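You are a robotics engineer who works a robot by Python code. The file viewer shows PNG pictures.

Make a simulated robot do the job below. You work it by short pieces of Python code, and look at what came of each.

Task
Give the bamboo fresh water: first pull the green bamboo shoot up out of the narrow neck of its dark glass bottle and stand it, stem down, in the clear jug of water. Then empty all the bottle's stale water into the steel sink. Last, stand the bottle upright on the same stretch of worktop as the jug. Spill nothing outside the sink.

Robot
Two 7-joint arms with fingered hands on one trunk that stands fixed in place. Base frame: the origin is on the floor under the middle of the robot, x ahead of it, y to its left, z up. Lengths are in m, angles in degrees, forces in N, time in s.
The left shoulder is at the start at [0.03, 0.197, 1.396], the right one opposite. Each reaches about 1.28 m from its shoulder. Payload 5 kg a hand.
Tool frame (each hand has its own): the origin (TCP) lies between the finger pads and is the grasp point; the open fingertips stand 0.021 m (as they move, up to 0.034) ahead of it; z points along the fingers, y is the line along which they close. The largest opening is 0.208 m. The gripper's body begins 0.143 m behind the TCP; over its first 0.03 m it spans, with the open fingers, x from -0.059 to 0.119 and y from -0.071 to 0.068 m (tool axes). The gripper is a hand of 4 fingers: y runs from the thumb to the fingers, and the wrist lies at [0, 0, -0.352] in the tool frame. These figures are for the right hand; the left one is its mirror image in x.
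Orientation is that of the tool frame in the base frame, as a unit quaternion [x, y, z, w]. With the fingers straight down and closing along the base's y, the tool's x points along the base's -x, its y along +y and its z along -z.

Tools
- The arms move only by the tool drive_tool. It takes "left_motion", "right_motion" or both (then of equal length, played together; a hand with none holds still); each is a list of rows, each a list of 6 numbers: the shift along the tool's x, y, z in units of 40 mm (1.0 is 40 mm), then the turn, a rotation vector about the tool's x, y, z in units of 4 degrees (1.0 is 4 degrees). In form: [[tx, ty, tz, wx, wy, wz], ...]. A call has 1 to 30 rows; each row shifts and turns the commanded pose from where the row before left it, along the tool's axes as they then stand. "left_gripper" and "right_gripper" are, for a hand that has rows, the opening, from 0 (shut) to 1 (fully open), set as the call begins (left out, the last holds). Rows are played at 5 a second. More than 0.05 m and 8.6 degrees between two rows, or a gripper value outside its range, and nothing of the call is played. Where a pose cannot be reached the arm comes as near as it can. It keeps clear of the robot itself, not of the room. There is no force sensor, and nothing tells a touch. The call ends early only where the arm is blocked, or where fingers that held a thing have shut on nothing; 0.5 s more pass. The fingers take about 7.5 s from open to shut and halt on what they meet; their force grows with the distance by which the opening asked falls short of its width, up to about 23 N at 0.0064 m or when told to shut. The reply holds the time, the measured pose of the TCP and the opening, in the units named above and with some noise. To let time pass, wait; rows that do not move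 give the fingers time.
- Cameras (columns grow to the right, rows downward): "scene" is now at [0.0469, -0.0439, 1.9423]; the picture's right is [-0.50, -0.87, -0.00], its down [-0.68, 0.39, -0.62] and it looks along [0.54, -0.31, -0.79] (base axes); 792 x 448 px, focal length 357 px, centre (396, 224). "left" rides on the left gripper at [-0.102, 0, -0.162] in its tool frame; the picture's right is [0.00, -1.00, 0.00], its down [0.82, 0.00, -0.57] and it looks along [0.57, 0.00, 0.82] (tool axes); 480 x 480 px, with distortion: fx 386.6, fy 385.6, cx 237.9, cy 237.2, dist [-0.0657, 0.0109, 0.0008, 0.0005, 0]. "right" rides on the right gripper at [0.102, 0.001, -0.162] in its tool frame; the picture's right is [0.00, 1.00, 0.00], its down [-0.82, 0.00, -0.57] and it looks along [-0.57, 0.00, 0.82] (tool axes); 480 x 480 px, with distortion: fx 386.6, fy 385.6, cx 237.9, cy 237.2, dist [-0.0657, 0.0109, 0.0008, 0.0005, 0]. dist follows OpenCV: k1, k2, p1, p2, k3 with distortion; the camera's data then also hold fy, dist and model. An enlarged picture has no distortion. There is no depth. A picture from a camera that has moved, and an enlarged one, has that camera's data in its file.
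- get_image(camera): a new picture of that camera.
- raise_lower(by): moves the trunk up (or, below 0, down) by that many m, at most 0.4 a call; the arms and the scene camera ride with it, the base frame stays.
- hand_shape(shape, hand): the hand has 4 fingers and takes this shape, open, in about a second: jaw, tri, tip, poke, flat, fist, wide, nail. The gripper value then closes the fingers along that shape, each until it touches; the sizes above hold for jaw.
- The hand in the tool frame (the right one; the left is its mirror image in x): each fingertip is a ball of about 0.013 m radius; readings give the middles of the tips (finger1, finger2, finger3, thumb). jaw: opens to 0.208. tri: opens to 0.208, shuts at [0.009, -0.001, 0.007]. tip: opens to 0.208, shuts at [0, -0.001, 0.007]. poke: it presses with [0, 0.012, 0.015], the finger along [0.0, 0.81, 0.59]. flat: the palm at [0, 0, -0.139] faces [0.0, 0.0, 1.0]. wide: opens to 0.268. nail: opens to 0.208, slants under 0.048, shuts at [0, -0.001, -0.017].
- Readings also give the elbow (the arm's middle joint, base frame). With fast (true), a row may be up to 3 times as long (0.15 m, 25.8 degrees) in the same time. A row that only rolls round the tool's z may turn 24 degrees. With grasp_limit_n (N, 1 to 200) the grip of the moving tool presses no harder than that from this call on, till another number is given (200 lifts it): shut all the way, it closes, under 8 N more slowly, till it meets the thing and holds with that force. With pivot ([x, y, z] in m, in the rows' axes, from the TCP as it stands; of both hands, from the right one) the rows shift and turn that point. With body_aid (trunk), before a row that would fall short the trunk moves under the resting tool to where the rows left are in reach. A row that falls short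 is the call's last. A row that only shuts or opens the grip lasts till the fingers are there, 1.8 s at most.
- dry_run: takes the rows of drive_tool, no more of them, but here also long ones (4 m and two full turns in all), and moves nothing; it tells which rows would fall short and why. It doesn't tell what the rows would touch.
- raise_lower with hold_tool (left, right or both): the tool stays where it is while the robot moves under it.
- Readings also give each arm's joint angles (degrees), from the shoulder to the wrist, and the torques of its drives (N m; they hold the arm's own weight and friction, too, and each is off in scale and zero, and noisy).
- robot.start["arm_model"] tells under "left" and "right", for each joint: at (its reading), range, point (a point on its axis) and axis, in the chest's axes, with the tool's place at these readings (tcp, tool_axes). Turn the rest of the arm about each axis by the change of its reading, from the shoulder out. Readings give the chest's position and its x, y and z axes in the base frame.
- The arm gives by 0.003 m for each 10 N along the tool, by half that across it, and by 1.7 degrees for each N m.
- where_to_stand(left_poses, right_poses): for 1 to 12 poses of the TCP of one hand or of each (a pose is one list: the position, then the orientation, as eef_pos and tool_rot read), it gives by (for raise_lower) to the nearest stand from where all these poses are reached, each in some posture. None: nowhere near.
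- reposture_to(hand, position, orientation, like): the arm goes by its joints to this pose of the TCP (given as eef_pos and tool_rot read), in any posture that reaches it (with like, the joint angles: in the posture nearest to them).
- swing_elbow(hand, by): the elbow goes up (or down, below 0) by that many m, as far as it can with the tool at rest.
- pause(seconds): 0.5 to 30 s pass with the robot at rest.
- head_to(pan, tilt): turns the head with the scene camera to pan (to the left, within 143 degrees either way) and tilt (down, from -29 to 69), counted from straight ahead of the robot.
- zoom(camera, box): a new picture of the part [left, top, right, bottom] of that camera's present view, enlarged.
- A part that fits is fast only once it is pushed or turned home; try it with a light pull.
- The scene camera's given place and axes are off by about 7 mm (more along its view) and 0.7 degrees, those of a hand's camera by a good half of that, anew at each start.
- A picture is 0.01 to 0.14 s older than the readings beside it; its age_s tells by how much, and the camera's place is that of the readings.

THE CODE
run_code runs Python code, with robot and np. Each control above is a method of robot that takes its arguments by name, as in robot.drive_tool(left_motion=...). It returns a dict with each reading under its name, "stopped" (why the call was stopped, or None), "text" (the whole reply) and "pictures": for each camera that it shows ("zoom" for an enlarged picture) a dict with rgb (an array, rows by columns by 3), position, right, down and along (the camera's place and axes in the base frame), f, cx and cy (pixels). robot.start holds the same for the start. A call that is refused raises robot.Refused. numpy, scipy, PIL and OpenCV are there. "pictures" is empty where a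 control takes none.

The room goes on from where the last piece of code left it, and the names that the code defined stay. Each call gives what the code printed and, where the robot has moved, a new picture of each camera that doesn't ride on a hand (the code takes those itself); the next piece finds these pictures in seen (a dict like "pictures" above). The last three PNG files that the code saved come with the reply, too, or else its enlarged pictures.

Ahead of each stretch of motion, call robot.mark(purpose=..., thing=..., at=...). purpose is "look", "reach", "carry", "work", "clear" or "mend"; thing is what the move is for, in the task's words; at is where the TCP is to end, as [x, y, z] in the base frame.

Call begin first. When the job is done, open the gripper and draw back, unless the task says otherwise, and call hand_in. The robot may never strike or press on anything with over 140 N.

Request:
begin()

```text
The code runs in /workdir/runs/start0.
time_s: 0.0
left_eef_pos: [0.6999, -0.0695, 1.4552]
left_tool_rot: [0.0, 1.0, 0.0, -0.002]
left_finger_gap: 0.2077
left_shape: jaw
left_fingertips: [[-0.0376, 0.117, 0.0078], [0.0001, 0.1174, 0.0079], [0.0367, 0.117, 0.0074], [-0.0004, -0.1199, 0.0064]]
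left_joint angles: [-38.9, 38.7, -15.7, 64.2, -8.3, 86.9, 116.8]
left_joint torques: [-11.48, -36.85, 2.38, -24.78, -0.13, 0.22, 0.1]
left_elbow: [0.2952, 0.1303, 1.7914]
right_eef_pos: [0.5731, -0.6198, 1.4447]
right_tool_rot: [0.0, 1.0, 0.0, 0.0]
right_finger_gap: 0.2077
right_shape: jaw
right_fingertips: [[0.0376, 0.1161, 0.0084], [0.0001, 0.1157, 0.0091], [-0.0374, 0.1165, 0.0087], [0.0003, -0.1196, 0.0063]]
right_joint angles: [30.7, 13.9, 7.0, 72.5, -20.0, 85.3, -113.9]
right_joint torques: [-6.8, -40.63, 7.82, -23.13, 0.41, 0.16, -0.14]
right_elbow: [0.1647, -0.4211, 1.7987]
trunk travel left (down, up): [-0.248, 0.242]
chest position: [0.0037, -0.0036, 1.3932]
chest axes: [[1.0, -0.0002, -0.0036], [0.0002, 1.0, 0.0022], [0.0036, -0.0022, 1.0]]
head pan, tilt: [-29.7, 51.7]
at 0 s; pictures: scene
```

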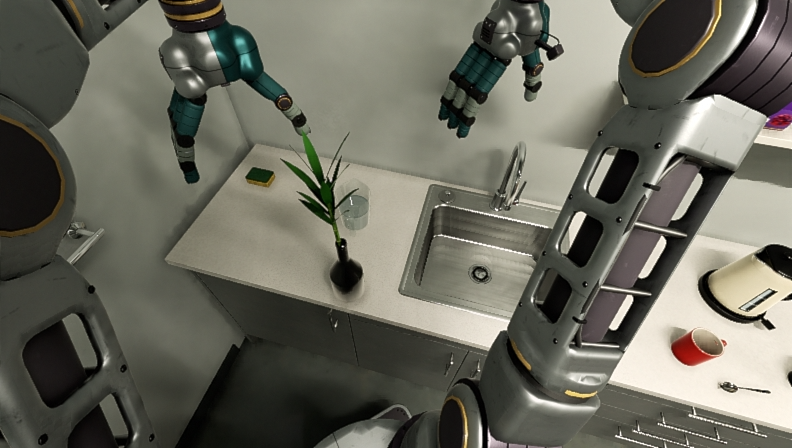

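```python
print(robot.start.keys())
import json
print(robot.start['arm_model'])
from PIL import Image
def sv(p,name): Image.fromarray(p['rgb']).save(name)
s0=robot.start['pictures']['scene']
print({k:v for k,v in s0.items() if k!='rgb'})
z=robot.zoom(camera='scene',box=[260,120,440,310]); 
z0=z['pictures']['zoom']
print({k:v for k,v in z0.items() if k!='rgb'},z0['rgb'].shape)
sv(z0,'z0.png')
l0=robot.get_image(camera='left')['pictures']['left']; sv(l0,'l0.png')
r0=robot.get_image(camera='right')['pictures']['right']; sv(r0,'r0.png')
print({k:v for k,v in l0.items() if k!='rgb'})
print({k:v for k,v in r0.items() if k!='rgb'})
```

```text
dict_keys(['stopped', 'text', 'time_s', 'left_eef_pos', 'left_tool_rot', 'left_finger_gap', 'left_shape', 'left_fingertips', 'left_joint angles', 'left_joint torques', 'left_elbow', 'right_eef_pos', 'right_tool_rot', 'right_finger_gap', 'right_shape', 'right_fingertips', 'right_joint angles', 'right_joint torques', 'right_elbow', 'trunk travel left (down, up)', 'chest position', 'chest axes', 'head pan, tilt', 'pictures', 'arm_model'])
{'left': {'at': [-38.86, 38.69, -15.68, 64.17, -8.28, 86.95, 116.8], 'range': [[-129.0, 129.0], [-84.0, 118.0], [-147.0, 147.0], [2.0, 147.0], [-164.0, 164.0], [-115.0, 115.0], [-172.0, 172.0]], 'point': [[0.0256, 0.1385, -0.1657], [0.0249, 0.1999, 0.0014], [0.0944, 0.1857, 0.1262], [0.2889, 0.1331, 0.3971], [0.4195, 0.0741, 0.4332], [0.6872, -0.0612, 0.4193], [0.6876, -0.0615, 0.3493]], 'axis': [[-0.0034, 0.3449, 0.9386], [0.6284, 0.7309, -0.2663], [-0.4837, 0.0989, -0.8697], [0.4404, 0.8862, -0.1441], [-0.8916, 0.4505, 0.0462], [0.451, 0.8925, -0.0003], [-0.0062, 0.0035, 1.0]], 'slides': [False, False, False, False, False, False, False], 'tcp': [0.6894, -0.0625, 0.0671], 'tool_axes': [[-1.0, 0.0002, -0.0062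], [0.0002, 1.0, -0.0035], [0.0062, -0.0035, -1.0]]}, 'right': {'at': [30.72, 13.9, 7.0, 72.54, -19.98, 85.28, -113.88], 'range': [[-129.0, 129.0], [-84.0, 118.0], [-147.0, 147.0], [2.0, 147.0], [-164.0, 164.0], [-115.0, 115.0], [-172.0, 172.0]], 'point': [[0.0255, -0.1332, -0.1651], [0.0249, -0.1939, 0.0022], [0.0541, -0.2579, 0.1273], [0.1607, -0.4195, 0.404], [0.2863, -0.4913, 0.4337], [0.5601, -0.6125, 0.4111], [0.5606, -0.6127, 0.3411]], 'axis': [[0.0034, 0.3409, -0.9401], [0.5097, 0.8082, 0.2949], [0.2034, -0.4463, 0.8715], [0.404, 0.849, 0.3405], [0.9118, -0.4037, -0.0752], [0.4049, 0.9144, -0.0003], [0.0064, -0.0031, -1.0]], 'slides': [False, False, False, False, False, False, False], 'tcp': [0.5624, -0.6136, 0.059], 'tool_axes': [[-1.0, 0.0, -0.0064], [0.0001, 1.0, -0.0031], [0.0064, -0.0031, -1.0]]}}
{'position': array([ 0.0469, -0.0439,  1.9423]), 'right': array([-4.954e-01, -8.687e-01, -1.000e-04]), 'down': array([-0.6838,  0.39  , -0.6168]), 'along': array([ 0.5358, -0.3055, -0.7871]), 'f': 356.8, 'cx': 396.0, 'cy': 224.0, 'age_s': 0.019}
{'position': array([ 0.0469, -0.0439,  1.9423]), 'right': array([-4.954e-01, -8.687e-01, -1.000e-04]), 'down': array([-0.6838,  0.39  , -0.6168]), 'along': array([ 0.5358, -0.3055, -0.7871]), 'f': 841.4, 'cx': 504.5, 'cy': 245.2, 'age_s': 0.019} (448, 792, 3)
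{'position': array([ 0.8018, -0.0689,  1.616 ]), 'right': array([ 4.3e-03, -1.0e+00, -6.0e-04]), 'down': array([-0.819 , -0.004 ,  0.5737]), 'along': array([-0.5736, -0.0019, -0.819 ]), 'f': 386.6, 'cx': 237.9, 'cy': 237.2, 'fy': 385.6, 'dist': array([-0.0657,  0.0109,  0.0008,  0.0005,  0.    ]), 'model': 'radial', 'age_s': 0.034}
{'position': array([ 0.4697, -0.6194,  1.6064]), 'right': array([0.0043, 1.    , 0.001 ]), 'down': array([ 0.8213, -0.004 ,  0.5704]), 'along': array([ 0.5704, -0.0016, -0.8213]), 'f': 386.6, 'cx': 237.9, 'cy': 237.2, 'fy': 385.6, 'dist': array([-0.0657,  0.0109,  0.0008,  0.0005,  0.    ]), 'model': 'radial', 'age_s': 0.017}
at 0 s; pictures: z0.png, l0.png, r0.png
```

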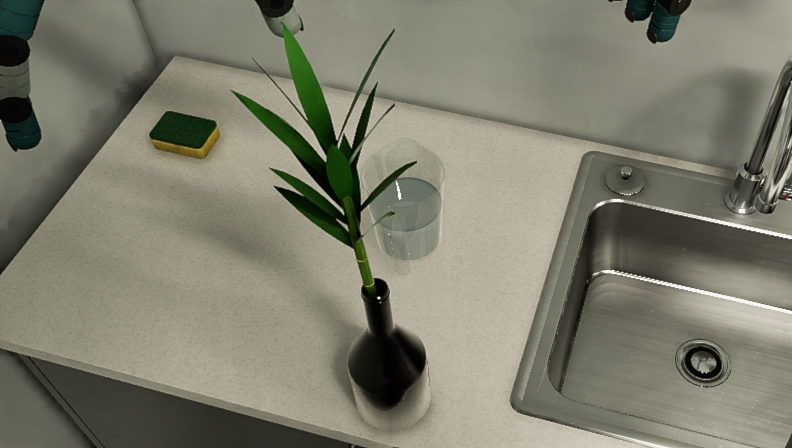

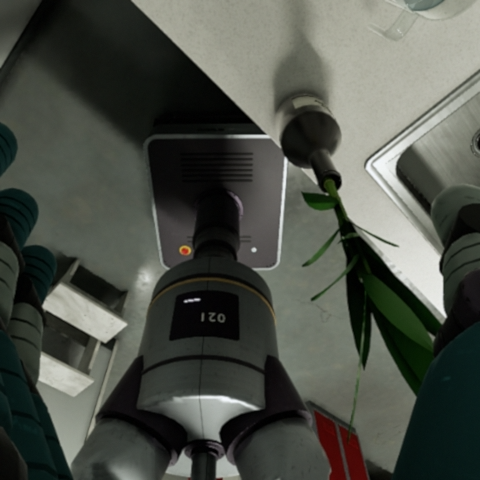

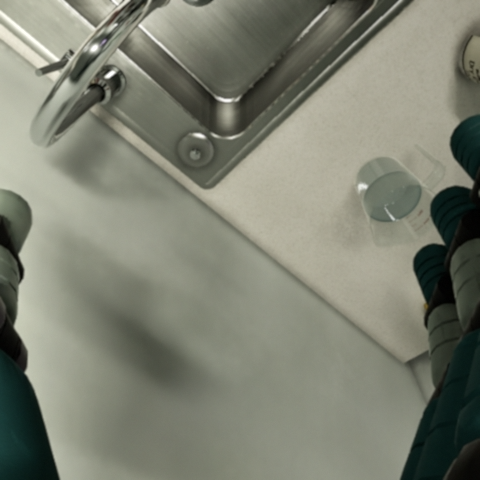

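```python
import cv2
from scipy.spatial.transform import Rotation as Rot
np.set_printoptions(precision=4,suppress=True)
def ray(p,u,v):
    f=p['f']; fy=p.get('fy',f)
    if p.get('dist') is not None:
        K=np.array([[f,0,p['cx']],[0,fy,p['cy']],[0,0,1]])
        x,y=cv2.undistortPoints(np.array([[[u,v]]],float),K,np.array(p['dist'])).ravel()
    else: x,y=(u-p['cx'])/f,(v-p['cy'])/fy
    d=np.array(p['along'])+x*np.array(p['right'])+y*np.array(p['down'])
    return np.array(p['position']),d/np.linalg.norm(d)
def proj(p,X):
    d=np.array(X,float)-p['position']; z=d@p['along']; x=d@p['right']/z; y=d@p['down']/z
    f=p['f']; fy=p.get('fy',f)
    if p.get('dist') is not None:
        k1,k2,p1,p2,k3=p['dist']; r=x*x+y*y; s=1+k1*r+k2*r*r
        x,y=x*s+2*p1*x*y+p2*(r+2*x*x), y*s+p1*(r+2*y*y)+2*p2*x*y
    return np.stack([f*x+p['cx'],fy*y+p['cy']],-1)
def onz(p,u,v,z):
    o,d=ray(p,u,v); return o+d*(z-o[2])/d[2]
def tri(*obs):
    A=np.zeros((3,3));b=np.zeros(3);rs=[ray(*o) for o in obs]
    for o,d in rs:
        M=np.eye(3)-np.outer(d,d);A+=M;b+=M@o
    X=np.linalg.solve(A,b)
    return X,[round(float(np.linalg.norm(np.cross(X-o,d))),4) for o,d in rs]
def zoom(cam,box,name):
    p=robot.zoom(camera=cam,box=box)['pictures']['zoom']; sv(p,name); return p
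zs1=zoom('scene',[290,210,410,305],'zs1.png')
zl1=zoom('left',[255,75,415,235],'zl1.png')
zr1=zoom('right',[330,125,470,265],'zr1.png')
print(zs1['rgb'].shape,zl1['rgb'].shape)
```

```text
(448, 792, 3) (480, 480, 3)
at 0 s; pictures: zs1.png, zl1.png, zr1.png
```

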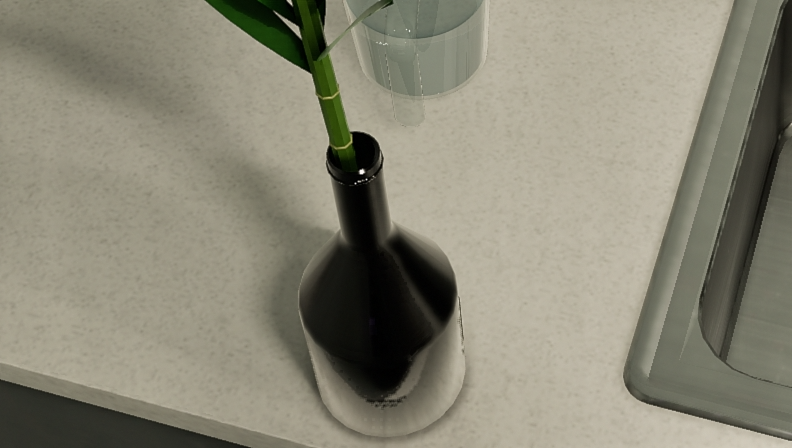

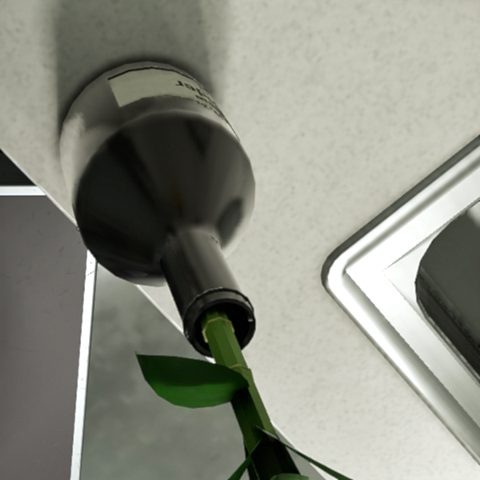

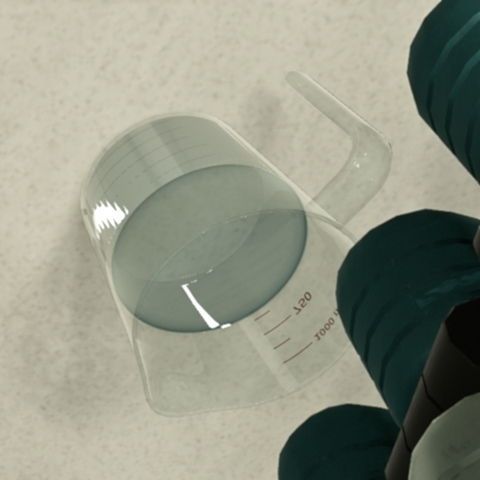

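```python
zs2=zoom('scene',[305,170,405,245],'zs2.png')
zs3=zoom('scene',[380,130,600,330],'zs3.png')
zl2=zoom('left',[240,160,480,460],'zl2.png')
print('mouth',tri((zs1,355,156),(zl1,220,325)))
print('sink corner',tri((zs1,627,393),(zl1,322,271)))
print('node1',tri((zs1,342,146),(zl1,218,322)))
print('sink back corner',tri((z0,586,153),(r0,208,188)))
print('knob',tri((z0,626,172),(r0,195,155)))
print('counter back corner',tri((z0,175,56),(r0,405,362)))
```

```text
mouth (array([ 0.5816, -0.185 ,  1.18  ]), [0.0003, 0.0003])
sink corner (array([ 0.4938, -0.3117,  0.9273]), [0.0025, 0.0025])
node1 (array([ 0.5866, -0.1812,  1.187 ]), [0.0012, 0.0012])
sink back corner (array([ 0.8541, -0.6773,  0.8921]), [0.0126, 0.0126])
knob (array([ 0.7676, -0.6966,  0.9175]), [0.0107, 0.0107])
counter back corner (array([ 1.4271, -0.1277,  0.9085]), [0.017, 0.017])
at 0 s; pictures: zs2.png, zs3.png, zl2.png
```

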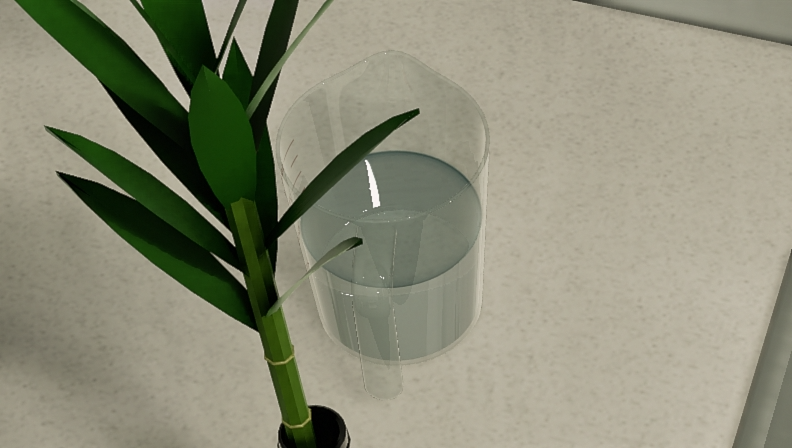

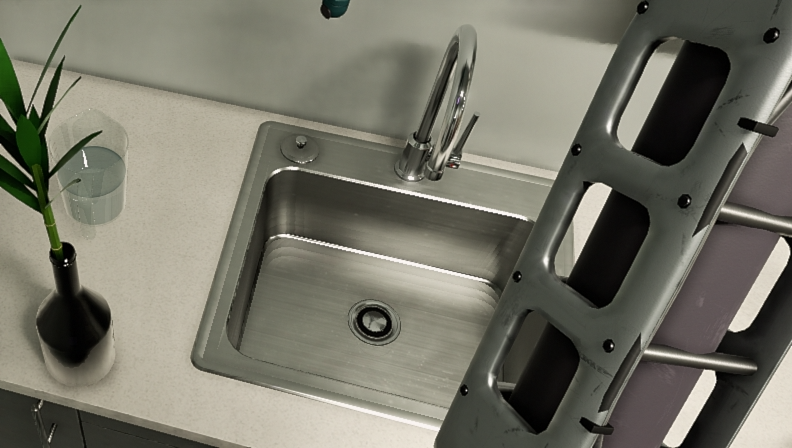

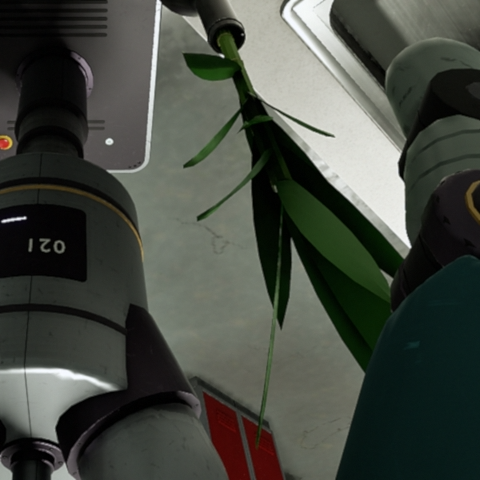

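```python
zl3=zoom('left',[360,0,480,120],'zl3.png')
zr2=zoom('right',[20,0,260,240],'zr2.png')
zr3=zoom('right',[360,0,480,120],'zr3.png')
```

```text
at 0 s; pictures: zl3.png, zr2.png, zr3.png
```

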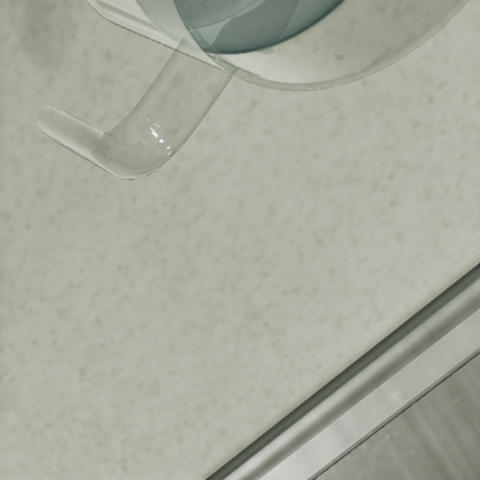

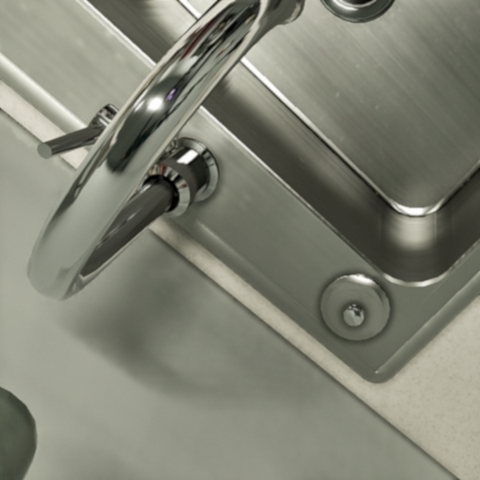

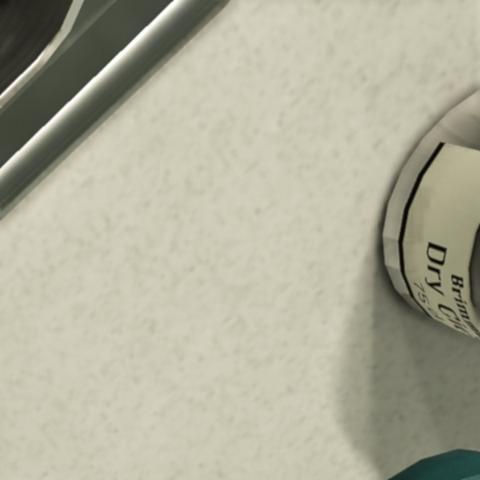

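```python
zs4=zoom('scene',[160,80,380,200],'zs4.png')
zs5=zoom('scene',[420,60,580,150],'zs5.png')
zs6=zoom('scene',[410,165,530,235],'zs6.png')
for h in ['left','right']:
    R=Rot.from_quat(robot.start[h+'_tool_rot']);P=np.array(robot.start[h+'_eef_pos'])
    T=P+R.apply(robot.start[h+'_fingertips']); print(h,T,proj(zs4 if h=='left' else zs5,T))
```

```text
left [[ 0.7375  0.0475  1.4472]
 [ 0.6998  0.0479  1.4473]
 [ 0.6632  0.0475  1.4479]
 [ 0.7003 -0.1894  1.4488]] [[109.7122 296.0413]
 [121.6329 336.225 ]
 [134.9115 376.1922]
 [525.9961 199.6883]]
right [[ 0.5355 -0.5037  1.4363]
 [ 0.573  -0.5041  1.4356]
 [ 0.6105 -0.5033  1.436 ]
 [ 0.5728 -0.7394  1.4384]] [[228.5659 368.8686]
 [180.5753 325.5433]
 [133.1333 283.1377]
 [562.6809 178.5127]]
at 0 s; pictures: zs4.png, zs5.png, zs6.png
```

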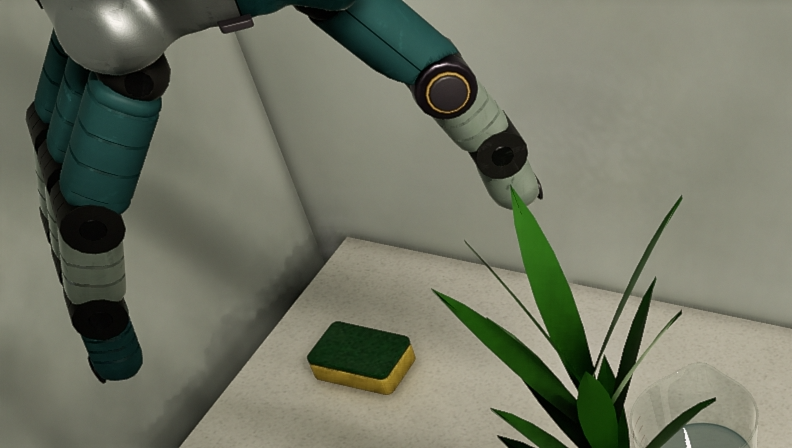

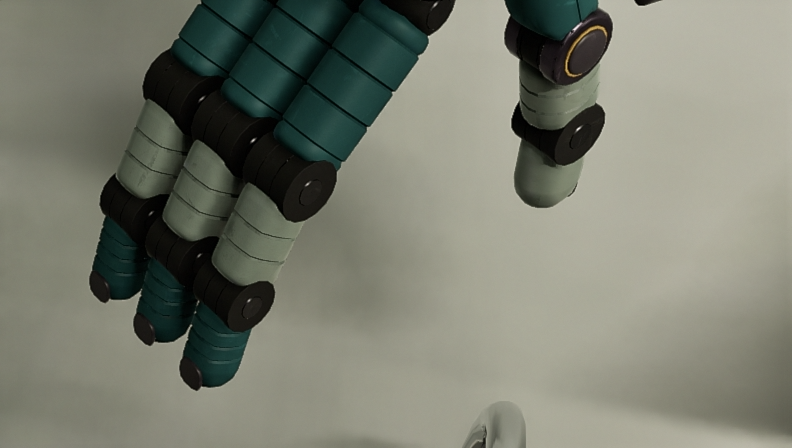

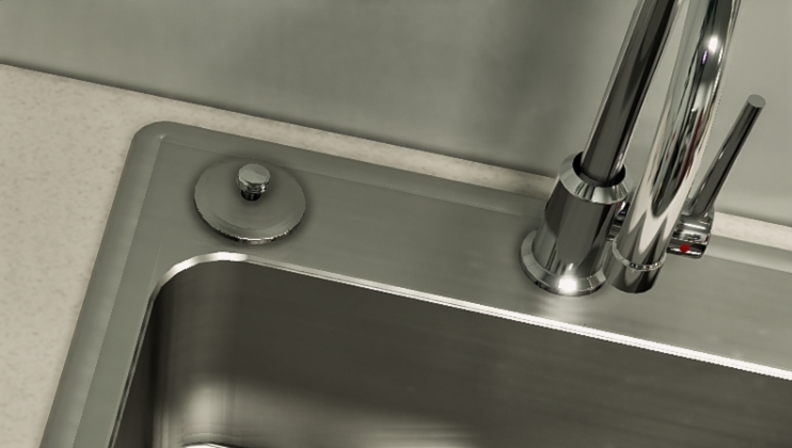

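```python
from scipy.optimize import least_squares
def corr(p,c):
    q=dict(p); B=np.array([p['right'],p['down'],p['along']]).T
    q['position']=np.array(p['position'])+B@c[:3]
    B2=B@Rot.from_rotvec(c[3:]).as_matrix()
    q['right'],q['down'],q['along']=B2.T
    return q
def tips(st,h):
    return np.array(st[h+'_eef_pos'])+Rot.from_quat(st[h+'_tool_rot']).apply(st[h+'_fingertips'])
TL=tips(robot.start,'left');TR=tips(robot.start,'right')
known=[(0,zs4,(115,354),TL[2]),(0,zs4,(510,182),TL[3]),(0,zs5,(211,360),TR[0]),(0,zs5,(163,317),TR[1]),(0,zs5,(116,275),TR[2]),(0,zs5,(545,177),TR[3])]
feats={
'mouth':[(0,zs1,(355,156)),(1,zl1,(220,327))],
'node1':[(0,zs1,(342,143)),(1,zl1,(218,326))],
'sinkFL':[(0,zs1,(627,393)),(1,zl1,(322,271))],
'sinkBL':[(0,zs6,(143,125)),(2,zr2,(376,383))],
'knob':[(0,zs6,(254,174)),(2,zr2,(353,316))],
'lever':[(0,zs6,(756,101)),(2,zr2,(44,150))],
'cornerBL':[(0,zs4,(346,237)),(2,r0,(405,362))],
'spout':[(0,zs2,(390,50)),(2,zr1,(155,412))],
'htip':[(0,zs2,(383,396)),(1,zl3,(42,116)),(2,zr1,(292,74))],
}
names=list(feats)
X0=np.array([tri(*[(p,*uv) for c,p,uv in feats[n]])[0] for n in names])
def res(x):
    C=x[:18].reshape(3,6);X=x[18:].reshape(-1,3);r=[]
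    for i,(sp,sr) in enumerate([(0.006,0.5),(0.003,0.3),(0.003,0.3)]):
        r+=list(C[i,:3]/sp)+list(C[i,3:]/np.radians(sr))
    for c,p,uv,P in known: r+=list((proj(corr(p,C[c]),P)-uv)/p['f']/0.002)
    for n,P in zip(names,X):
        for c,p,uv in feats[n]: r+=list((proj(corr(p,C[c]),P)-uv)/p['f']/0.002)
    zz=[X[names.index(n),2] for n in ['sinkFL','sinkBL','cornerBL']]
    r+=[(zz[0]-zz[1])/0.001,(zz[0]-zz[2])/0.002]
    return np.array(r)
sol=least_squares(res,np.r_[np.zeros(18),X0.ravel()])
C=sol.x[:18].reshape(3,6);print(C[:,:3],np.degrees(C[:,3:]),sol.cost)
for n,P in zip(names,sol.x[18:].reshape(-1,3)):print(n,P)
print(sol.fun)
```

```text
[[ 0.0028  0.0001 -0.002 ]
 [ 0.0023 -0.     -0.0008]
 [ 0.0024  0.0018  0.0016]] [[-0.4659  0.6353 -0.9174]
 [ 0.0688  0.19    0.1672]
 [-0.1495  0.1293  0.2739]] 7.961821502930366
mouth [ 0.5736 -0.194   1.1652]
node1 [ 0.5789 -0.1903  1.1746]
sinkFL [ 0.4844 -0.3274  0.9052]
sinkBL [ 0.8419 -0.6787  0.905 ]
knob [ 0.7541 -0.6954  0.9326]
lever [ 0.5771 -0.884   1.062 ]
cornerBL [ 1.4134 -0.131   0.9058]
spout [ 0.8818 -0.3673  1.0505]
htip [ 0.7374 -0.2839  0.9315]
[ 0.4687  0.0127 -0.3275 -0.9318  1.2705 -1.8348  0.7809 -0.0113 -0.2623
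  0.2294  0.6333  0.5572  0.8076  0.6105  0.5473 -0.4982  0.431   0.9132
 -0.0886 -0.3026  0.6458  0.3652 -0.5385  0.2237 -0.214  -0.1288 -0.0421
 -0.5141  0.096  -0.0218 -0.2555  0.1733  0.162   0.013   0.1039 -0.0702
 -0.0648 -0.0052  0.439  -0.3679 -0.3652 -0.0206  0.8558 -0.5692  0.5005
  0.0322 -0.0784 -0.0584 -0.0234 -0.0435  0.2612  0.0425  0.0753  0.0562
 -0.5399  0.4336 -0.4983 -0.0858  0.0049  0.0079  0.001   0.0051 -0.371
  1.0243  0.4839  0.0013  0.151   0.2626  0.1574 -0.3305]
at 0 s; pictures: none, as the robot has not moved
```

```python
CS,CL,CR=C
S=lambda p:corr(p,CS); L=lambda p:corr(p,CL); Rr=lambda p:corr(p,CR)
ZT=0.905
print('counter front',onz(S(z0),0,342,ZT),onz(S(zs1),315,445,ZT),onz(L(l0),133,0,ZT),onz(L(l0),280,148,ZT),onz(S(s0),165,260,ZT))
print('counter back',onz(S(zs6),0,65,ZT),onz(S(zs6),790,225,ZT))
for n,uv in dict(FL=(222,345),BL=(266,163),BR=(535,218),Fr=(445,403)).items(): print('basin',n,onz(S(zs3),*uv,ZT+0.005))
print('drain',tri((S(zs3),374,322),(Rr(zr2),358,-12)))
print('faucet tip',tri((S(zs6),632,280),(Rr(zr2),285,5)))
print('faucet base',tri((S(zs6),565,262),(Rr(zr2),188,172)))
print('node2',tri((S(zs1),328,95),(L(zl1),238,372)))
print('stemtop',tri((S(zs2),243,201),(L(zl2),283,182)))
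print('leaf a',tri((S(zs2),361,240),(L(zl2),183,53)))
print('leaf b',tri((S(zs2),419,110),(L(zl2),334,136)))
print('leaf c',tri((S(zs2),56,171),(L(zl2),184,166)))
print('leaf d',tri((S(zs2),45,126),(L(zl2),197,219)))
print('leaf e',tri((S(zs4),432,289),(L(zl2),281,329)))
print('leaf f',tri((S(zs4),465,241),(L(zl2),257,446)))
def circ(c,r,z,n=72):
    t=np.linspace(0,2*np.pi,n);return np.c_[c[0]+r*np.cos(t),c[1]+r*np.sin(t),np.full(n,z)]
def overlay(p,curves,name=None,col=(255,0,0)):
    im=p['rgb'].copy()
    for cv in curves:
        uv=proj(p,cv)
        for u,v in np.atleast_2d(uv):
            if abs(u)<5000 and abs(v)<5000: cv2.circle(im,(int(round(u)),int(round(v))),1,col,-1)
    if name: Image.fromarray(im).save(name)
    return im
B=np.array([0.5736,-0.194])
cv=[circ(B,0.016,1.165),circ(B,0.015,1.09),circ(B,0.052,1.02),circ(B,0.052,ZT)]
a=overlay(S(zs1),cv);b=overlay(L(zl1),cv);c=overlay(Rr(zr3),cv)
Image.fromarray(np.hstack([np.pad(a[:,200:600],((0,32),(0,0),(0,0))),b,c])).save('o1.png')
print('water',tri((S(zs2),391,219),(Rr(zr1),210,248)))
```

```text
counter front [0.923  0.2565 0.905 ] [ 0.5509 -0.1265  0.905 ] [0.7703 0.0943 0.905 ] [ 0.5171 -0.1567  0.905 ] [0.9708 0.3028 0.905 ]
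counter back [ 0.9298 -0.6231  0.905 ] [ 0.5818 -0.9787  0.905 ]
basin FL [ 0.49   -0.3792  0.91  ]
basin BL [ 0.7531 -0.6251  0.91  ]
basin BR [ 0.4423 -0.9487  0.91  ]
basin Fr [ 0.2638 -0.6042  0.91  ]
drain (array([ 0.4885, -0.6947,  0.7174]), [0.0071, 0.0071])
faucet tip (array([ 0.4896, -0.7027,  1.107 ]), [0.0034, 0.0034])
faucet base (array([ 0.6264, -0.8388,  0.9029]), [0.0011, 0.0011])
node2 (array([ 0.5807, -0.1886,  1.2187]), [0.0007, 0.0007])
stemtop (array([ 0.5664, -0.1874,  1.3413]), [0.0063, 0.0063])
leaf a (array([ 0.5955, -0.1895,  1.2476]), [0.0463, 0.0463])
leaf b (array([ 0.5831, -0.2467,  1.3226]), [0.0177, 0.0177])
leaf c (array([ 0.5937, -0.1256,  1.3603]), [0.0026, 0.0026])
leaf d (array([ 0.5853, -0.1268,  1.393 ]), [0.0043, 0.0043])
leaf e (array([ 0.6099, -0.13  ,  1.4743]), [0.0169, 0.0169])
leaf f (array([ 0.5863, -0.1342,  1.5095]), [0.0002, 0.0002])
water (array([ 0.8152, -0.3312,  0.9877]), [0.0003, 0.0003])
at 0 s; pictures: o1.png
```

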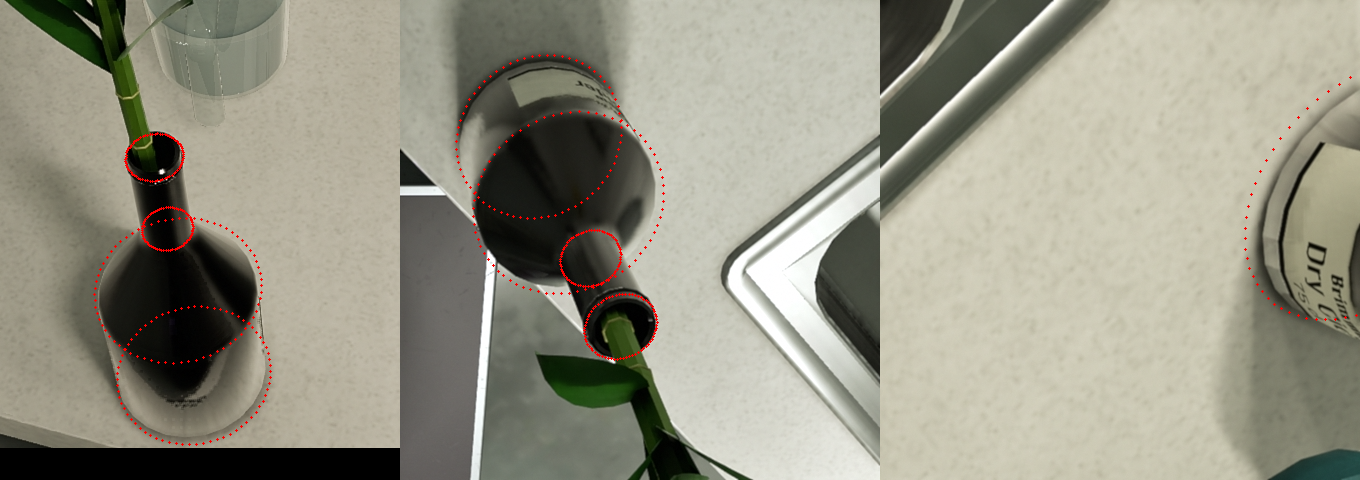

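```python
st=[(zs2,56,171),(zs2,361,240),(zs2,45,126),(zs2,419,110),(zs2,204,66),(zs2,233,39),(zs4,432,289),(zs4,465,241),(zs4,512,187),(zs4,682,196),(zs4,655,278),(zs4,682,311)]
lt=[(183,53),(334,136),(184,166),(197,219),(281,329),(257,446),(240,130)]
for uv in lt:
    r=[(tri((S(p),u,v),(L(zl2),*uv)),(u,v)) for p,u,v in st]
    r.sort(key=lambda a:a[0][1][0]); print(uv,[(a[0][0],a[0][1][0],a[1]) for a in r[:2]])
print('leaf base',tri((S(zs2),262,330),(L(zl1),245,382)))
J=np.array([0.8152,-0.3312])
cv=[circ(J,0.056,1.048),circ(J,0.052,0.9877),circ(J,0.050,ZT)]
a=overlay(S(zs2),cv);b=overlay(L(zl3),cv);c=overlay(Rr(zr1),cv)
Image.fromarray(np.hstack([np.pad(a[:,200:600],((0,32),(0,0),(0,0))),b,c])).save('o1.png')
zs7=zoom('scene',[300,185,380,255],'zs7.png')
AM=robot.start['arm_model']
cur=robot.start
def fk(h,q,st=None,allpts=False):
    st=st or cur; m=AM[h]; R=np.eye(3);t=np.zeros(3);pts=[]
    for i in range(7):
        p=np.array(m['point'][i]);a=np.array(m['axis'][i]);a=a/np.linalg.norm(a)
        pts.append(R@p+t)
        Ri=Rot.from_rotvec(a*np.radians(q[i]-m['at'][i])).as_matrix()
        t=R@(p-Ri@p)+t;R=R@Ri
    Cx=np.array(st['chest axes']).T;cp=np.array(st['chest position'])
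    P=Cx@(R@np.array(m['tcp'])+t)+cp;RR=Cx@R@np.array(m['tool_axes']).T
    if allpts: return P,RR,np.array([Cx@p+cp for p in pts])
    return P,RR
print(fk('left',cur['left_joint angles'],allpts=True))
def ik(h,P,R,q0,w=0.0003):
    lo,hi=np.array(AM[h]['range']).T;q0=np.clip(q0,lo+0.01,hi-0.01)
    def f(q):
        p,r=fk(h,q);return np.r_[(p-P)*10,Rot.from_matrix(r@R.as_matrix().T).as_rotvec()*3,w*(q-q0)]
    s=least_squares(f,q0,bounds=(lo,hi));return s.x,np.linalg.norm(s.fun[:6])
def side(az,pitch=0,roll=0):
    a=np.radians(az);p=np.radians(pitch)
    z=np.array([np.cos(a)*np.cos(p),np.sin(a)*np.cos(p),-np.sin(p)]);y=np.array([-np.sin(a),np.cos(a),0]);x=np.cross(y,z)
    return Rot.from_matrix(np.c_[x,y,z])*Rot.from_rotvec([0,0,np.radians(roll)])
for az in [-45,-60,-75,-90]:
    q=np.array(cur['left_joint angles']);print('az',az)
    for P,R in [([.58,-.189,1.22],side(az)),([.58,-.189,1.51],side(az)),([.815,-.33,1.5],side(az)),([.815,-.33,1.22],side(az)),([.574,-.194,.975],side(az,8)),([.64,-.43,1.05],side(az,0,90)),([.58,-.5,1.14],side(az,0,160))]:
        q,e=ik('left',np.array(P),R,q);print(q.round(0),round(e,4),fk('left',q,allpts=True)[2][3])
```

```text
(183, 53) [(array([ 0.6385, -0.1297,  1.3121]), 0.0003, (56, 171)), (array([ 0.6471, -0.1292,  1.3283]), 0.0023, (45, 126))]
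(334, 136) [(array([ 0.6189, -0.2036,  1.3666]), 0.0001, (233, 39)), (array([ 0.6177, -0.1969,  1.3637]), 0.0073, (204, 66))]
(184, 166) [(array([ 0.6038, -0.1254,  1.3729]), 0.0001, (45, 126)), (array([ 0.5937, -0.1256,  1.3603]), 0.0026, (56, 171))]
(197, 219) [(array([ 0.6356, -0.1174,  1.4453]), 0.0001, (432, 289)), (array([ 0.5853, -0.1268,  1.393 ]), 0.0043, (45, 126))]
(281, 329) [(array([ 0.5465, -0.1721,  1.4321]), 0.0004, (204, 66)), (array([ 0.4868, -0.1967,  1.3895]), 0.0016, (361, 240))]
(257, 446) [(array([ 0.5863, -0.1342,  1.5095]), 0.0002, (465, 241)), (array([ 0.5072, -0.1599,  1.471 ]), 0.0029, (204, 66))]
(240, 130) [(array([ 0.6642, -0.1276,  1.4235]), 0.0069, (432, 289)), (array([ 0.6725, -0.1398,  1.4376]), 0.0092, (465, 241))]
leaf base (array([ 0.5859, -0.1858,  1.2359]), [0.0018, 0.0018])
(array([ 0.6934, -0.0667,  1.4575]), array([[-1.    ,  0.0009,  0.0032],
       [ 0.0009,  1.    , -0.0009],
       [-0.0032, -0.0009, -1.    ]]), array([[ 0.0287,  0.1353,  1.2277],
       [ 0.0286,  0.1963,  1.395 ],
       [ 0.0986,  0.1817,  1.5195],
       [ 0.294 ,  0.1284,  1.7896],
       [ 0.4247,  0.0692,  1.825 ],
       [ 0.6922, -0.0663,  1.8097],
       [ 0.6924, -0.0664,  1.7397]]))
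az -45
[-16.  58.  -3. 143. -29. -96.  67.] 0.0007 [0.4423 0.1634 1.637 ]
[-24.  13.   5. 146. -16. -55.  80.] 0.0003 [0.1608 0.2941 1.8463]
[-25.  39.   5. 108. -19. -43.  83.] 0.0001 [0.3295 0.1808 1.7691]
[-19.  65.   2. 105. -25. -66.  78.] 0.0001 [0.455  0.1166 1.6015]
[-10.  84.  -6. 126. -32. -97.  64.] 0.0001 [0.5023 0.1222 1.4258]
[-48.  88. -14. 105.   1. -89.   0.] 0.0002 [ 0.3542 -0.1437  1.4906]
[-79.  87. -29. 110.  21. -77. -50.] 0.0002 [ 0.1444 -0.2458  1.5426]
az -60
[ 11.  55.  14. 137. -56. -69.  64.] 0.0005 [0.4374 0.3471 1.5973]
[  7.  15.  26. 140. -50. -49.  96.] 0.0002 [0.1905 0.3512 1.8199]
[ -5.  43.  24. 100. -56. -34. 101.] 0.0002 [0.3805 0.2648 1.7148]
[ -1.  66.  17.  97. -56. -50.  85.] 0.0001 [0.4832 0.2326 1.546 ]
[ 11.  79.   4. 121. -59. -70.  59.] 0.0001 [0.4974 0.2997 1.412 ]
[-25.  84.  -2. 103. -33. -80. -12.] 0.0002 [0.4634 0.0078 1.4734]
[-55.  79. -18. 110. -12. -84. -64.] 0.0001 [ 0.3147 -0.1465  1.572 ]
az -75
[ 20.  55.  19. 126. -82. -55.  83.] 0.0004 [0.4216 0.401  1.5805]
[ 16.  21.  30. 129. -81. -50. 117.] 0.0002 [0.2312 0.3788 1.7905]
[ -2.  48.  23.  87. -94. -41. 135.] 0.0003 [0.4096 0.2674 1.6788]
[  4.  70.  20.  84. -90. -47. 112.] 0.0001 [0.492  0.2579 1.5059]
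[ 19.  76.  10. 112. -85. -54.  75.] 0.0002 [0.4793 0.3619 1.4098]
[ -7.  84.  10.  95. -65. -61.  -8.] 0.0003 [0.5045 0.1391 1.4276]
[-29.  75.  -1. 104. -46. -71. -74.] 0.0002 [0.4437 0.009  1.5479]
az -90
[  10.   54.    8.  113. -101.  -65.  104.] 0.0004 [0.4379 0.3397 1.6015]
[   4.   26.   13.  116. -101.  -65.  132.] 0.0001 [0.2766 0.3426 1.7795]
[  -9.   55.    9.   68. -107.  -63.  153.] 0.0003 [0.439  0.2085 1.6443]
[  -3.   75.    9.   65. -106.  -65.  134.] 0.0001 [0.5013 0.1969 1.4806]
[  12.   76.    3.   99. -104.  -60.   96.] 0.0002 [0.4935 0.3117 1.4311]
[   2.   87.   20.   81. -101.  -51.   15.] 0.0003 [0.5087 0.1925 1.3765]
[ -3.  81.  26.  93. -88. -44. -64.] 0.0004 [0.5061 0.1699 1.4408]
at 0 s; pictures: o1.png, zs7.png
```

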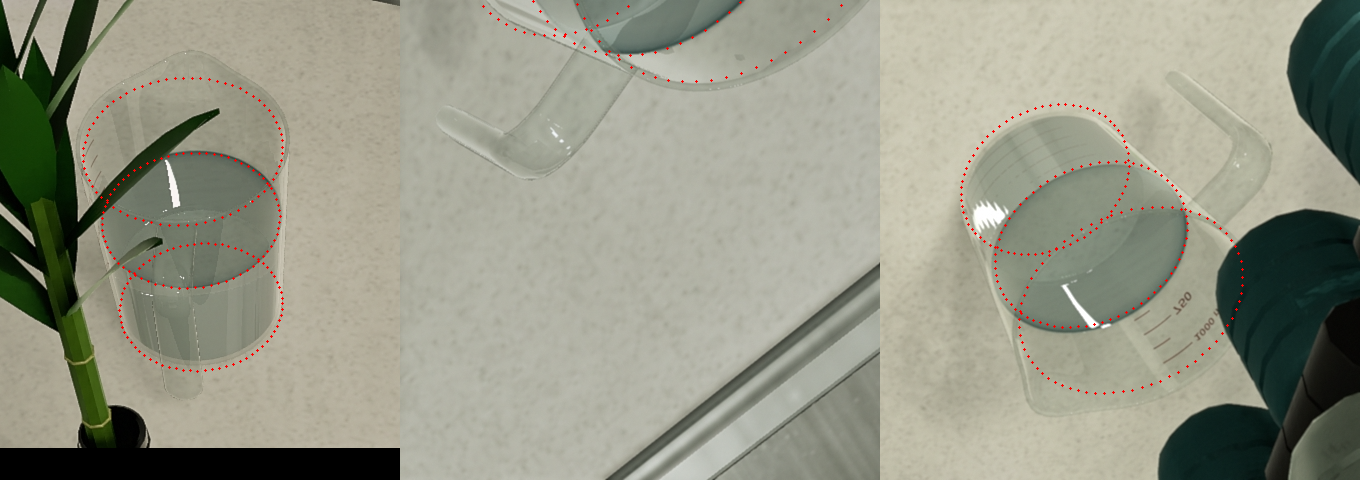

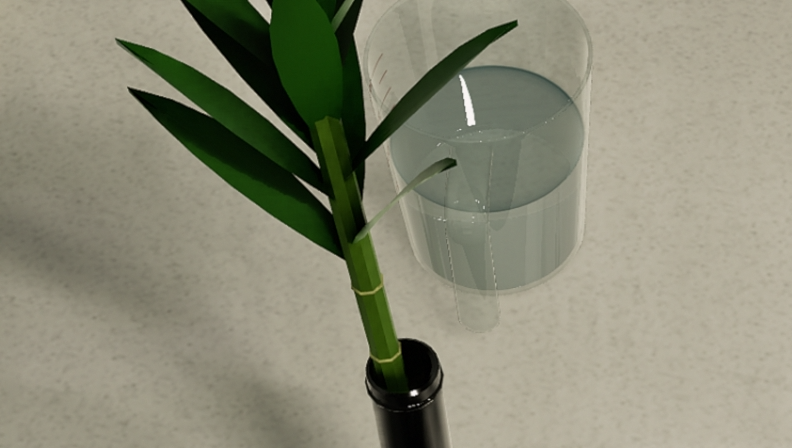

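```python
from scipy.spatial.transform import Slerp
from scipy.special import comb
def pose(st=None,h='left'):
    st=st or cur; return np.array(st[h+'_eef_pos']),Rot.from_quat(st[h+'_tool_rot'])
def torows(path,P0,R0):
    rows=[]
    for P,R in path:
        rows.append(list(R0.inv().apply(P-P0)/0.04)+list(np.degrees((R0.inv()*R).as_rotvec())/4));P0,R0=P,R
    return [[float(v) for v in r] for r in rows]
def ease(n,a=0.25):
    t=(np.arange(n)+0.5)/n; v=np.minimum(1,np.minimum(t,1-t)/a); v=np.sin(v*np.pi/2); s=np.cumsum(v); return s/s[-1]
def bez(pts,s):
    pts=np.array(pts,float);n=len(pts)-1
    return sum(comb(n,i)*(1-s)**(n-i)*s**i*pts[i] for i in range(n+1))
def curve(pts,R0,R1,n,rs=(0,1)):
    u=np.linspace(0,1,400);Q=np.array([bez(pts,x) for x in u]);l=np.r_[0,np.cumsum(np.linalg.norm(np.diff(Q,axis=0),axis=1))];l/=l[-1]
    sl=Slerp([0,1],Rot.concatenate([R0,R1]))
    return [(bez(pts,np.interp(s,l,u)),sl(float(np.clip((s-rs[0])/(rs[1]-rs[0]),0,1)))) for s in ease(n)]
def stats(rows):
    r=np.array(rows);print(len(r),'rows max',np.linalg.norm(r[:,:3],axis=1).max()*0.04,np.linalg.norm(r[:,3:],axis=1).max()*4)
def show(r):
    print('stopped',r['stopped'],'t',r['time_s'])
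    for k in ['left_eef_pos','left_tool_rot','left_finger_gap','left_fingertips','left_joint angles','left_joint torques','left_elbow']:print(k,r[k])
def go(path,grip=None,**kw):
    global cur,cmd
    rows=torows(path,*cmd);stats(rows)
    if grip is not None: kw['left_gripper']=grip
    cur=robot.drive_tool(left_motion=rows,**kw);cmd=path[-1];show(cur)
    P,R=pose();print('err',P-cmd[0],np.degrees((cmd[1].inv()*R).as_rotvec()))
    return cur
cmd=pose()
AZ=-65;RG=side(AZ);a=RG.apply([0,0,1])
G=np.array([0.5805,-0.1888,1.210])
PRE=G-0.10*a
path=curve([cmd[0],[0.70,0.06,1.40],PRE-0.12*a+[0.03,0,0.02],PRE],cmd[1],RG,22,rs=(0,0.9))
rows=torows(path,*cmd);stats(rows)
hp=np.array([[0,-0.135,0.01],[0,-0.135,-0.06],[0,-0.1,-0.12],[-0.05,0.177,0],[0.05,0.177,0],[0,0.13,0.02],[-0.13,0,-0.16],[-0.06,-0.07,-0.15],[0.06,-0.07,-0.15],[-0.06,0.07,-0.15]])
for P,R in path:
    W=P+R.apply(hp);d=np.linalg.norm(W[:,:2]-[0.585,-0.185],axis=1);i=d.argmin();print(P,i,W[i],d[i].round(3))
print(robot.dry_run(left_motion=rows)['text'])
```

```text
22 rows max 0.020881563304446175 6.592079484067106
[ 0.6999 -0.0668  1.454 ] 8 [ 0.6381 -0.1351  1.604 ] 0.073
[ 0.6995 -0.059   1.4503] 8 [ 0.6309 -0.1225  1.5995] 0.078
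[ 0.6979 -0.0472  1.4435] 8 [ 0.6189 -0.1028  1.5907] 0.089
[ 0.6939 -0.0334  1.4334] 1 [ 0.6679 -0.1595  1.5058] 0.087
[ 0.6871 -0.02    1.4202] 1 [ 0.6485 -0.1405  1.4964] 0.078
[ 0.6778 -0.0089  1.4052] 1 [ 0.6261 -0.1228  1.4839] 0.075
[ 0.6668 -0.0009  1.3894] 0 [ 0.628  -0.1293  1.4078] 0.07
[0.6547 0.0044 1.3732] 0 [ 0.6073 -0.1205  1.3949] 0.068
[0.642  0.0072 1.3569] 0 [ 0.5859 -0.1137  1.3809] 0.071
[0.6288 0.0078 1.3407] 0 [ 0.5643 -0.1085  1.3659] 0.079
[0.6156 0.0064 1.3246] 0 [ 0.5427 -0.1048  1.3501] 0.091
[0.6025 0.0031 1.3087] 0 [ 0.5215 -0.1025  1.3336] 0.104
[ 0.5896 -0.0021  1.2931] 0 [ 0.501  -0.1018  1.3164] 0.118
[ 0.5771 -0.0092  1.2779] 0 [ 0.4814 -0.1026  1.2985] 0.132
[ 0.5654 -0.0182  1.2632] 0 [ 0.4632 -0.1053  1.2802] 0.146
[ 0.5549 -0.0295  1.2491] 0 [ 0.4468 -0.11    1.2617] 0.157
[ 0.5459 -0.0431  1.2361] 0 [ 0.4328 -0.1171  1.2434] 0.167
[ 0.5397 -0.0586  1.2251] 0 [ 0.4225 -0.1264  1.2267] 0.173
[ 0.5369 -0.0741  1.2172] 5 [ 0.6632 -0.0372  1.2172] 0.167
[ 0.5368 -0.0869  1.2127] 5 [ 0.6631 -0.0501  1.2127] 0.156
[ 0.5377 -0.0953  1.2106] 5 [ 0.664  -0.0585  1.2106] 0.149
[ 0.5382 -0.0982  1.21  ] 5 [ 0.6645 -0.0614  1.21  ] 0.147
every row is in reach
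left fingertips at the last pose, as now bent (base frame): [[0.647, -0.054, 1.247], [0.647, -0.054, 1.21], [0.647, -0.054, 1.173], [0.431, -0.152, 1.209]]
at 0 s; pictures: scene
```

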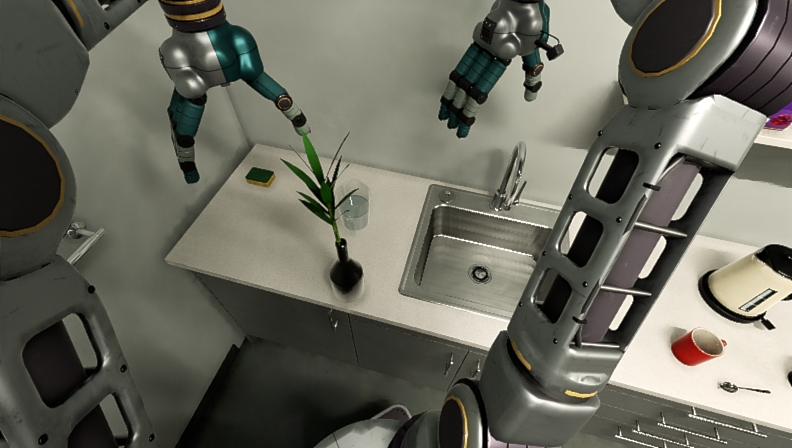

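```python
path=curve([cmd[0],[0.73,0.15,1.44],PRE-0.17*a+[0.07,0.02,0.02],PRE],cmd[1],RG,24,rs=(0.12,0.9))
rows=torows(path,*cmd);stats(rows)
for P,R in path:
    W=P+R.apply(hp);d=np.linalg.norm(W[:,:2]-[0.585,-0.185],axis=1);i=d.argmin();print(P,i,W[i],d[i].round(3))
t=robot.dry_run(left_motion=rows)['text'];print(t)
if 'every row' in t:
    robot.mark(purpose='reach',thing='green bamboo shoot',at=G.tolist())
    cur=robot.hand_shape(shape='tip',hand='left');show(cur)
    go(path,0.35)
    l1=robot.get_image(camera='left')['pictures']['left'];sv(l1,'l1.png')
```

```text
24 rows max 0.023792156654503658 6.973868836244991
[ 0.7003 -0.0664  1.455 ] 8 [ 0.6409 -0.1364  1.6052] 0.074
[ 0.7014 -0.0574  1.4541] 8 [ 0.642  -0.1274  1.6044] 0.081
[ 0.7026 -0.0431  1.4522] 8 [ 0.6432 -0.1131  1.6025] 0.092
[ 0.7031 -0.0246  1.4486] 8 [ 0.6437 -0.0946  1.5988] 0.108
[ 0.7019 -0.0036  1.4423] 1 [ 0.6957 -0.1368  1.5058] 0.121
[0.698  0.0176 1.4326] 1 [ 0.6784 -0.1111  1.5026] 0.119
[0.691  0.0363 1.4197] 1 [ 0.6576 -0.0867  1.4945] 0.122
[0.681  0.0509 1.4039] 0 [ 0.6535 -0.081   1.4167] 0.125
[0.6687 0.0606 1.3861] 0 [ 0.6323 -0.0686  1.4035] 0.126
[0.6549 0.0655 1.3674] 0 [ 0.6095 -0.0603  1.3884] 0.127
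[0.6406 0.0659 1.3484] 0 [ 0.586  -0.0557  1.3721] 0.129
[0.6261 0.0626 1.3298] 0 [ 0.5625 -0.0542  1.355 ] 0.133
[0.6119 0.0561 1.3119] 0 [ 0.5395 -0.0553  1.3374] 0.137
[0.5984 0.0468 1.2947] 0 [ 0.5173 -0.0588  1.3196] 0.143
[0.5856 0.0349 1.2785] 0 [ 0.4965 -0.0643  1.3016] 0.15
[0.5738 0.0208 1.2635] 0 [ 0.4772 -0.0719  1.2837] 0.156
[0.5633 0.0044 1.2498] 0 [ 0.4599 -0.0815  1.2661] 0.162
[ 0.5542 -0.014   1.2376] 0 [ 0.4449 -0.0929  1.2491] 0.168
[ 0.547  -0.0339  1.2274] 0 [ 0.4326 -0.106   1.2331] 0.172
[ 0.5421 -0.0539  1.2197] 0 [ 0.424  -0.1201  1.2197] 0.174
[ 0.5395 -0.0719  1.2146] 5 [ 0.6657 -0.0351  1.2146] 0.17
[ 0.5384 -0.0861  1.2117] 5 [ 0.6647 -0.0493  1.2117] 0.157
[ 0.5382 -0.0951  1.2104] 5 [ 0.6645 -0.0583  1.2104] 0.15
[ 0.5382 -0.0982  1.21  ] 5 [ 0.6645 -0.0614  1.21  ] 0.147
every row is in reach
left fingertips at the last pose, as now bent (base frame): [[0.647, -0.054, 1.247], [0.647, -0.054, 1.21], [0.647, -0.054, 1.173], [0.432, -0.152, 1.21]]
stopped None t 0.9
left_eef_pos [0.7004, -0.0694, 1.455]
left_tool_rot [0.0, 1.0, 0.001, -0.002]
left_finger_gap 0.2078
left_fingertips [[-0.0375, 0.1618, -0.0184], [0.0001, 0.1174, 0.0079], [0.0366, 0.1615, -0.0185], [-0.0004, -0.1199, 0.0064]]
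left_joint angles [-38.8, 38.8, -15.7, 64.0, -8.3, 87.1, 116.8]
left_joint torques [-13.25, -37.53, 2.06, -24.94, -0.21, 0.1, 0.33]
left_elbow [0.294, 0.1293, 1.791]
24 rows max 0.023792156654503658 6.973868836244991
stopped None t 7.3
left_eef_pos [0.5376, -0.0958, 1.2079]
left_tool_rot [0.382, 0.595, -0.378, 0.598]
left_finger_gap 0.0747
left_fingertips [[-0.037, 0.1622, -0.0168], [-0.0007, 0.0488, 0.008], [0.0371, 0.1616, -0.0171], [0.0001, -0.0534, 0.0056]]
left_joint angles [18.5, 49.3, 4.4, 139.6, 104.4, 70.7, -109.1]
left_joint torques [-10.68, -31.51, 9.83, 3.85, -1.74, 7.03, -0.29]
left_elbow [0.4048, 0.4074, 1.6172]
err [-0.0006  0.0024 -0.0021] [-0.0017 -0.0309  0.4039]
at 7 s; pictures: scene, l1.png
```

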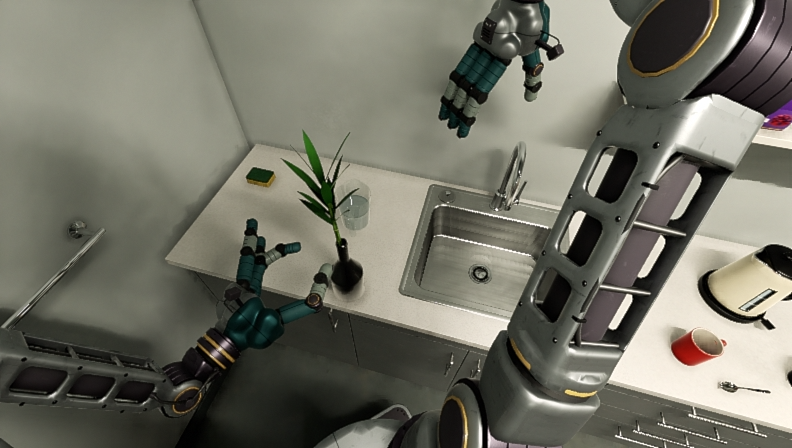

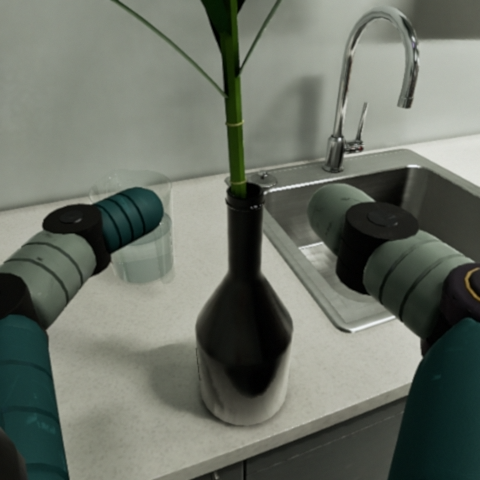

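```python
g=robot.zoom(camera='left',box=[170,70,320,220]);zl4=g['pictures']['zoom'];sv(zl4,'zl4.png');st1=g;show(g)
zs8=zoom('scene',[270,210,370,290],'zs8.png')
zl5=zoom('left',[60,140,360,440],'zl5.png')
T1=tips(st1,'left')
print(proj(S(zs8),T1))
for n,P in dict(n1=[0.5789,-0.1903,1.1746],n2=[0.5807,-0.1886,1.2187],m=[0.5736,-0.194,1.1652]).items():print(n,proj(S(zs8),P),proj(L(zl4),P))
print(zs8['position'],zl4['position'])
```

```text
Traceback (most recent call last):
  File "code11", line 1, in <module>
    g=robot.zoom(camera='left',box=[170,70,320,220]);zl4=g['pictures']['zoom'];sv(zl4,'zl4.png');st1=g;show(g)
                                                                                                       ~~~~^^^
  File "code9", line 22, in show
    print('stopped',r['stopped'],'t',r['time_s'])
                                     ~^^^^^^^^^^
KeyError: 'time_s'
at 7 s; pictures: zl4.png
```

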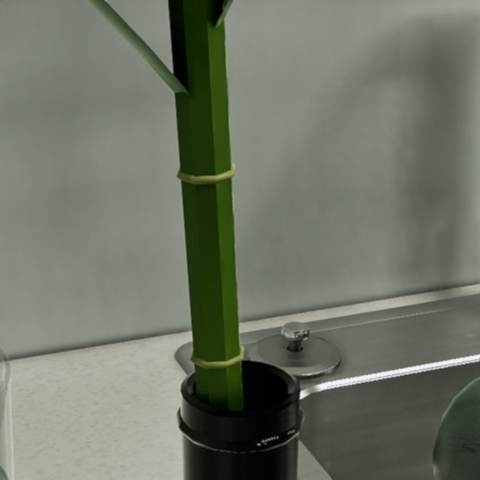

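```python
print(g.keys(),g['text'])
st1=cur
zs8=zoom('scene',[270,210,370,290],'zs8.png')
zl5=zoom('left',[60,140,360,440],'zl5.png')
zl6=zoom('left',[230,0,480,250],'zl6.png')
T1=tips(st1,'left')
print(proj(S(zs8),T1))
for n,P in dict(n1=[0.5789,-0.1903,1.1746],n2=[0.5807,-0.1886,1.2187],m=[0.5736,-0.194,1.1652]).items():print(n,proj(S(zs8),P),proj(L(zl4),P))
print(zs8['position'],zl4['position'],l1['position'],zl5['position'],zl6['position'],cur['chest position'],cur['chest axes'])
```

```text
dict_keys(['stopped', 'text', '3.13 times; it has an f, cx and cy of its own', 'pictures']) 3.13 times; it has an f, cx and cy of its own
[[ 18.6096  72.6073]
 [261.8677 209.475 ]
 [ 65.691  170.2936]
 [432.0001 334.8418]]
n1 [502.2816 168.5204] [208.9158 376.371 ]
n2 [486.6947 110.8847] [197.7744 200.8706]
m [516.2281 185.0105] [234.5786 408.0444]
[ 0.0462 -0.0421  1.9424] [0.468  0.0496 1.3115] [0.468  0.0496 1.3115] [0.468  0.0496 1.3115] [0.468  0.0496 1.3115] [0.0054, -0.0017, 1.3938] [[1.0, -0.0001, -0.0032], [0.0001, 1.0, 0.0012], [0.0032, -0.0012, 1.0]]
at 7 s; pictures: zs8.png, zl5.png, zl6.png
```

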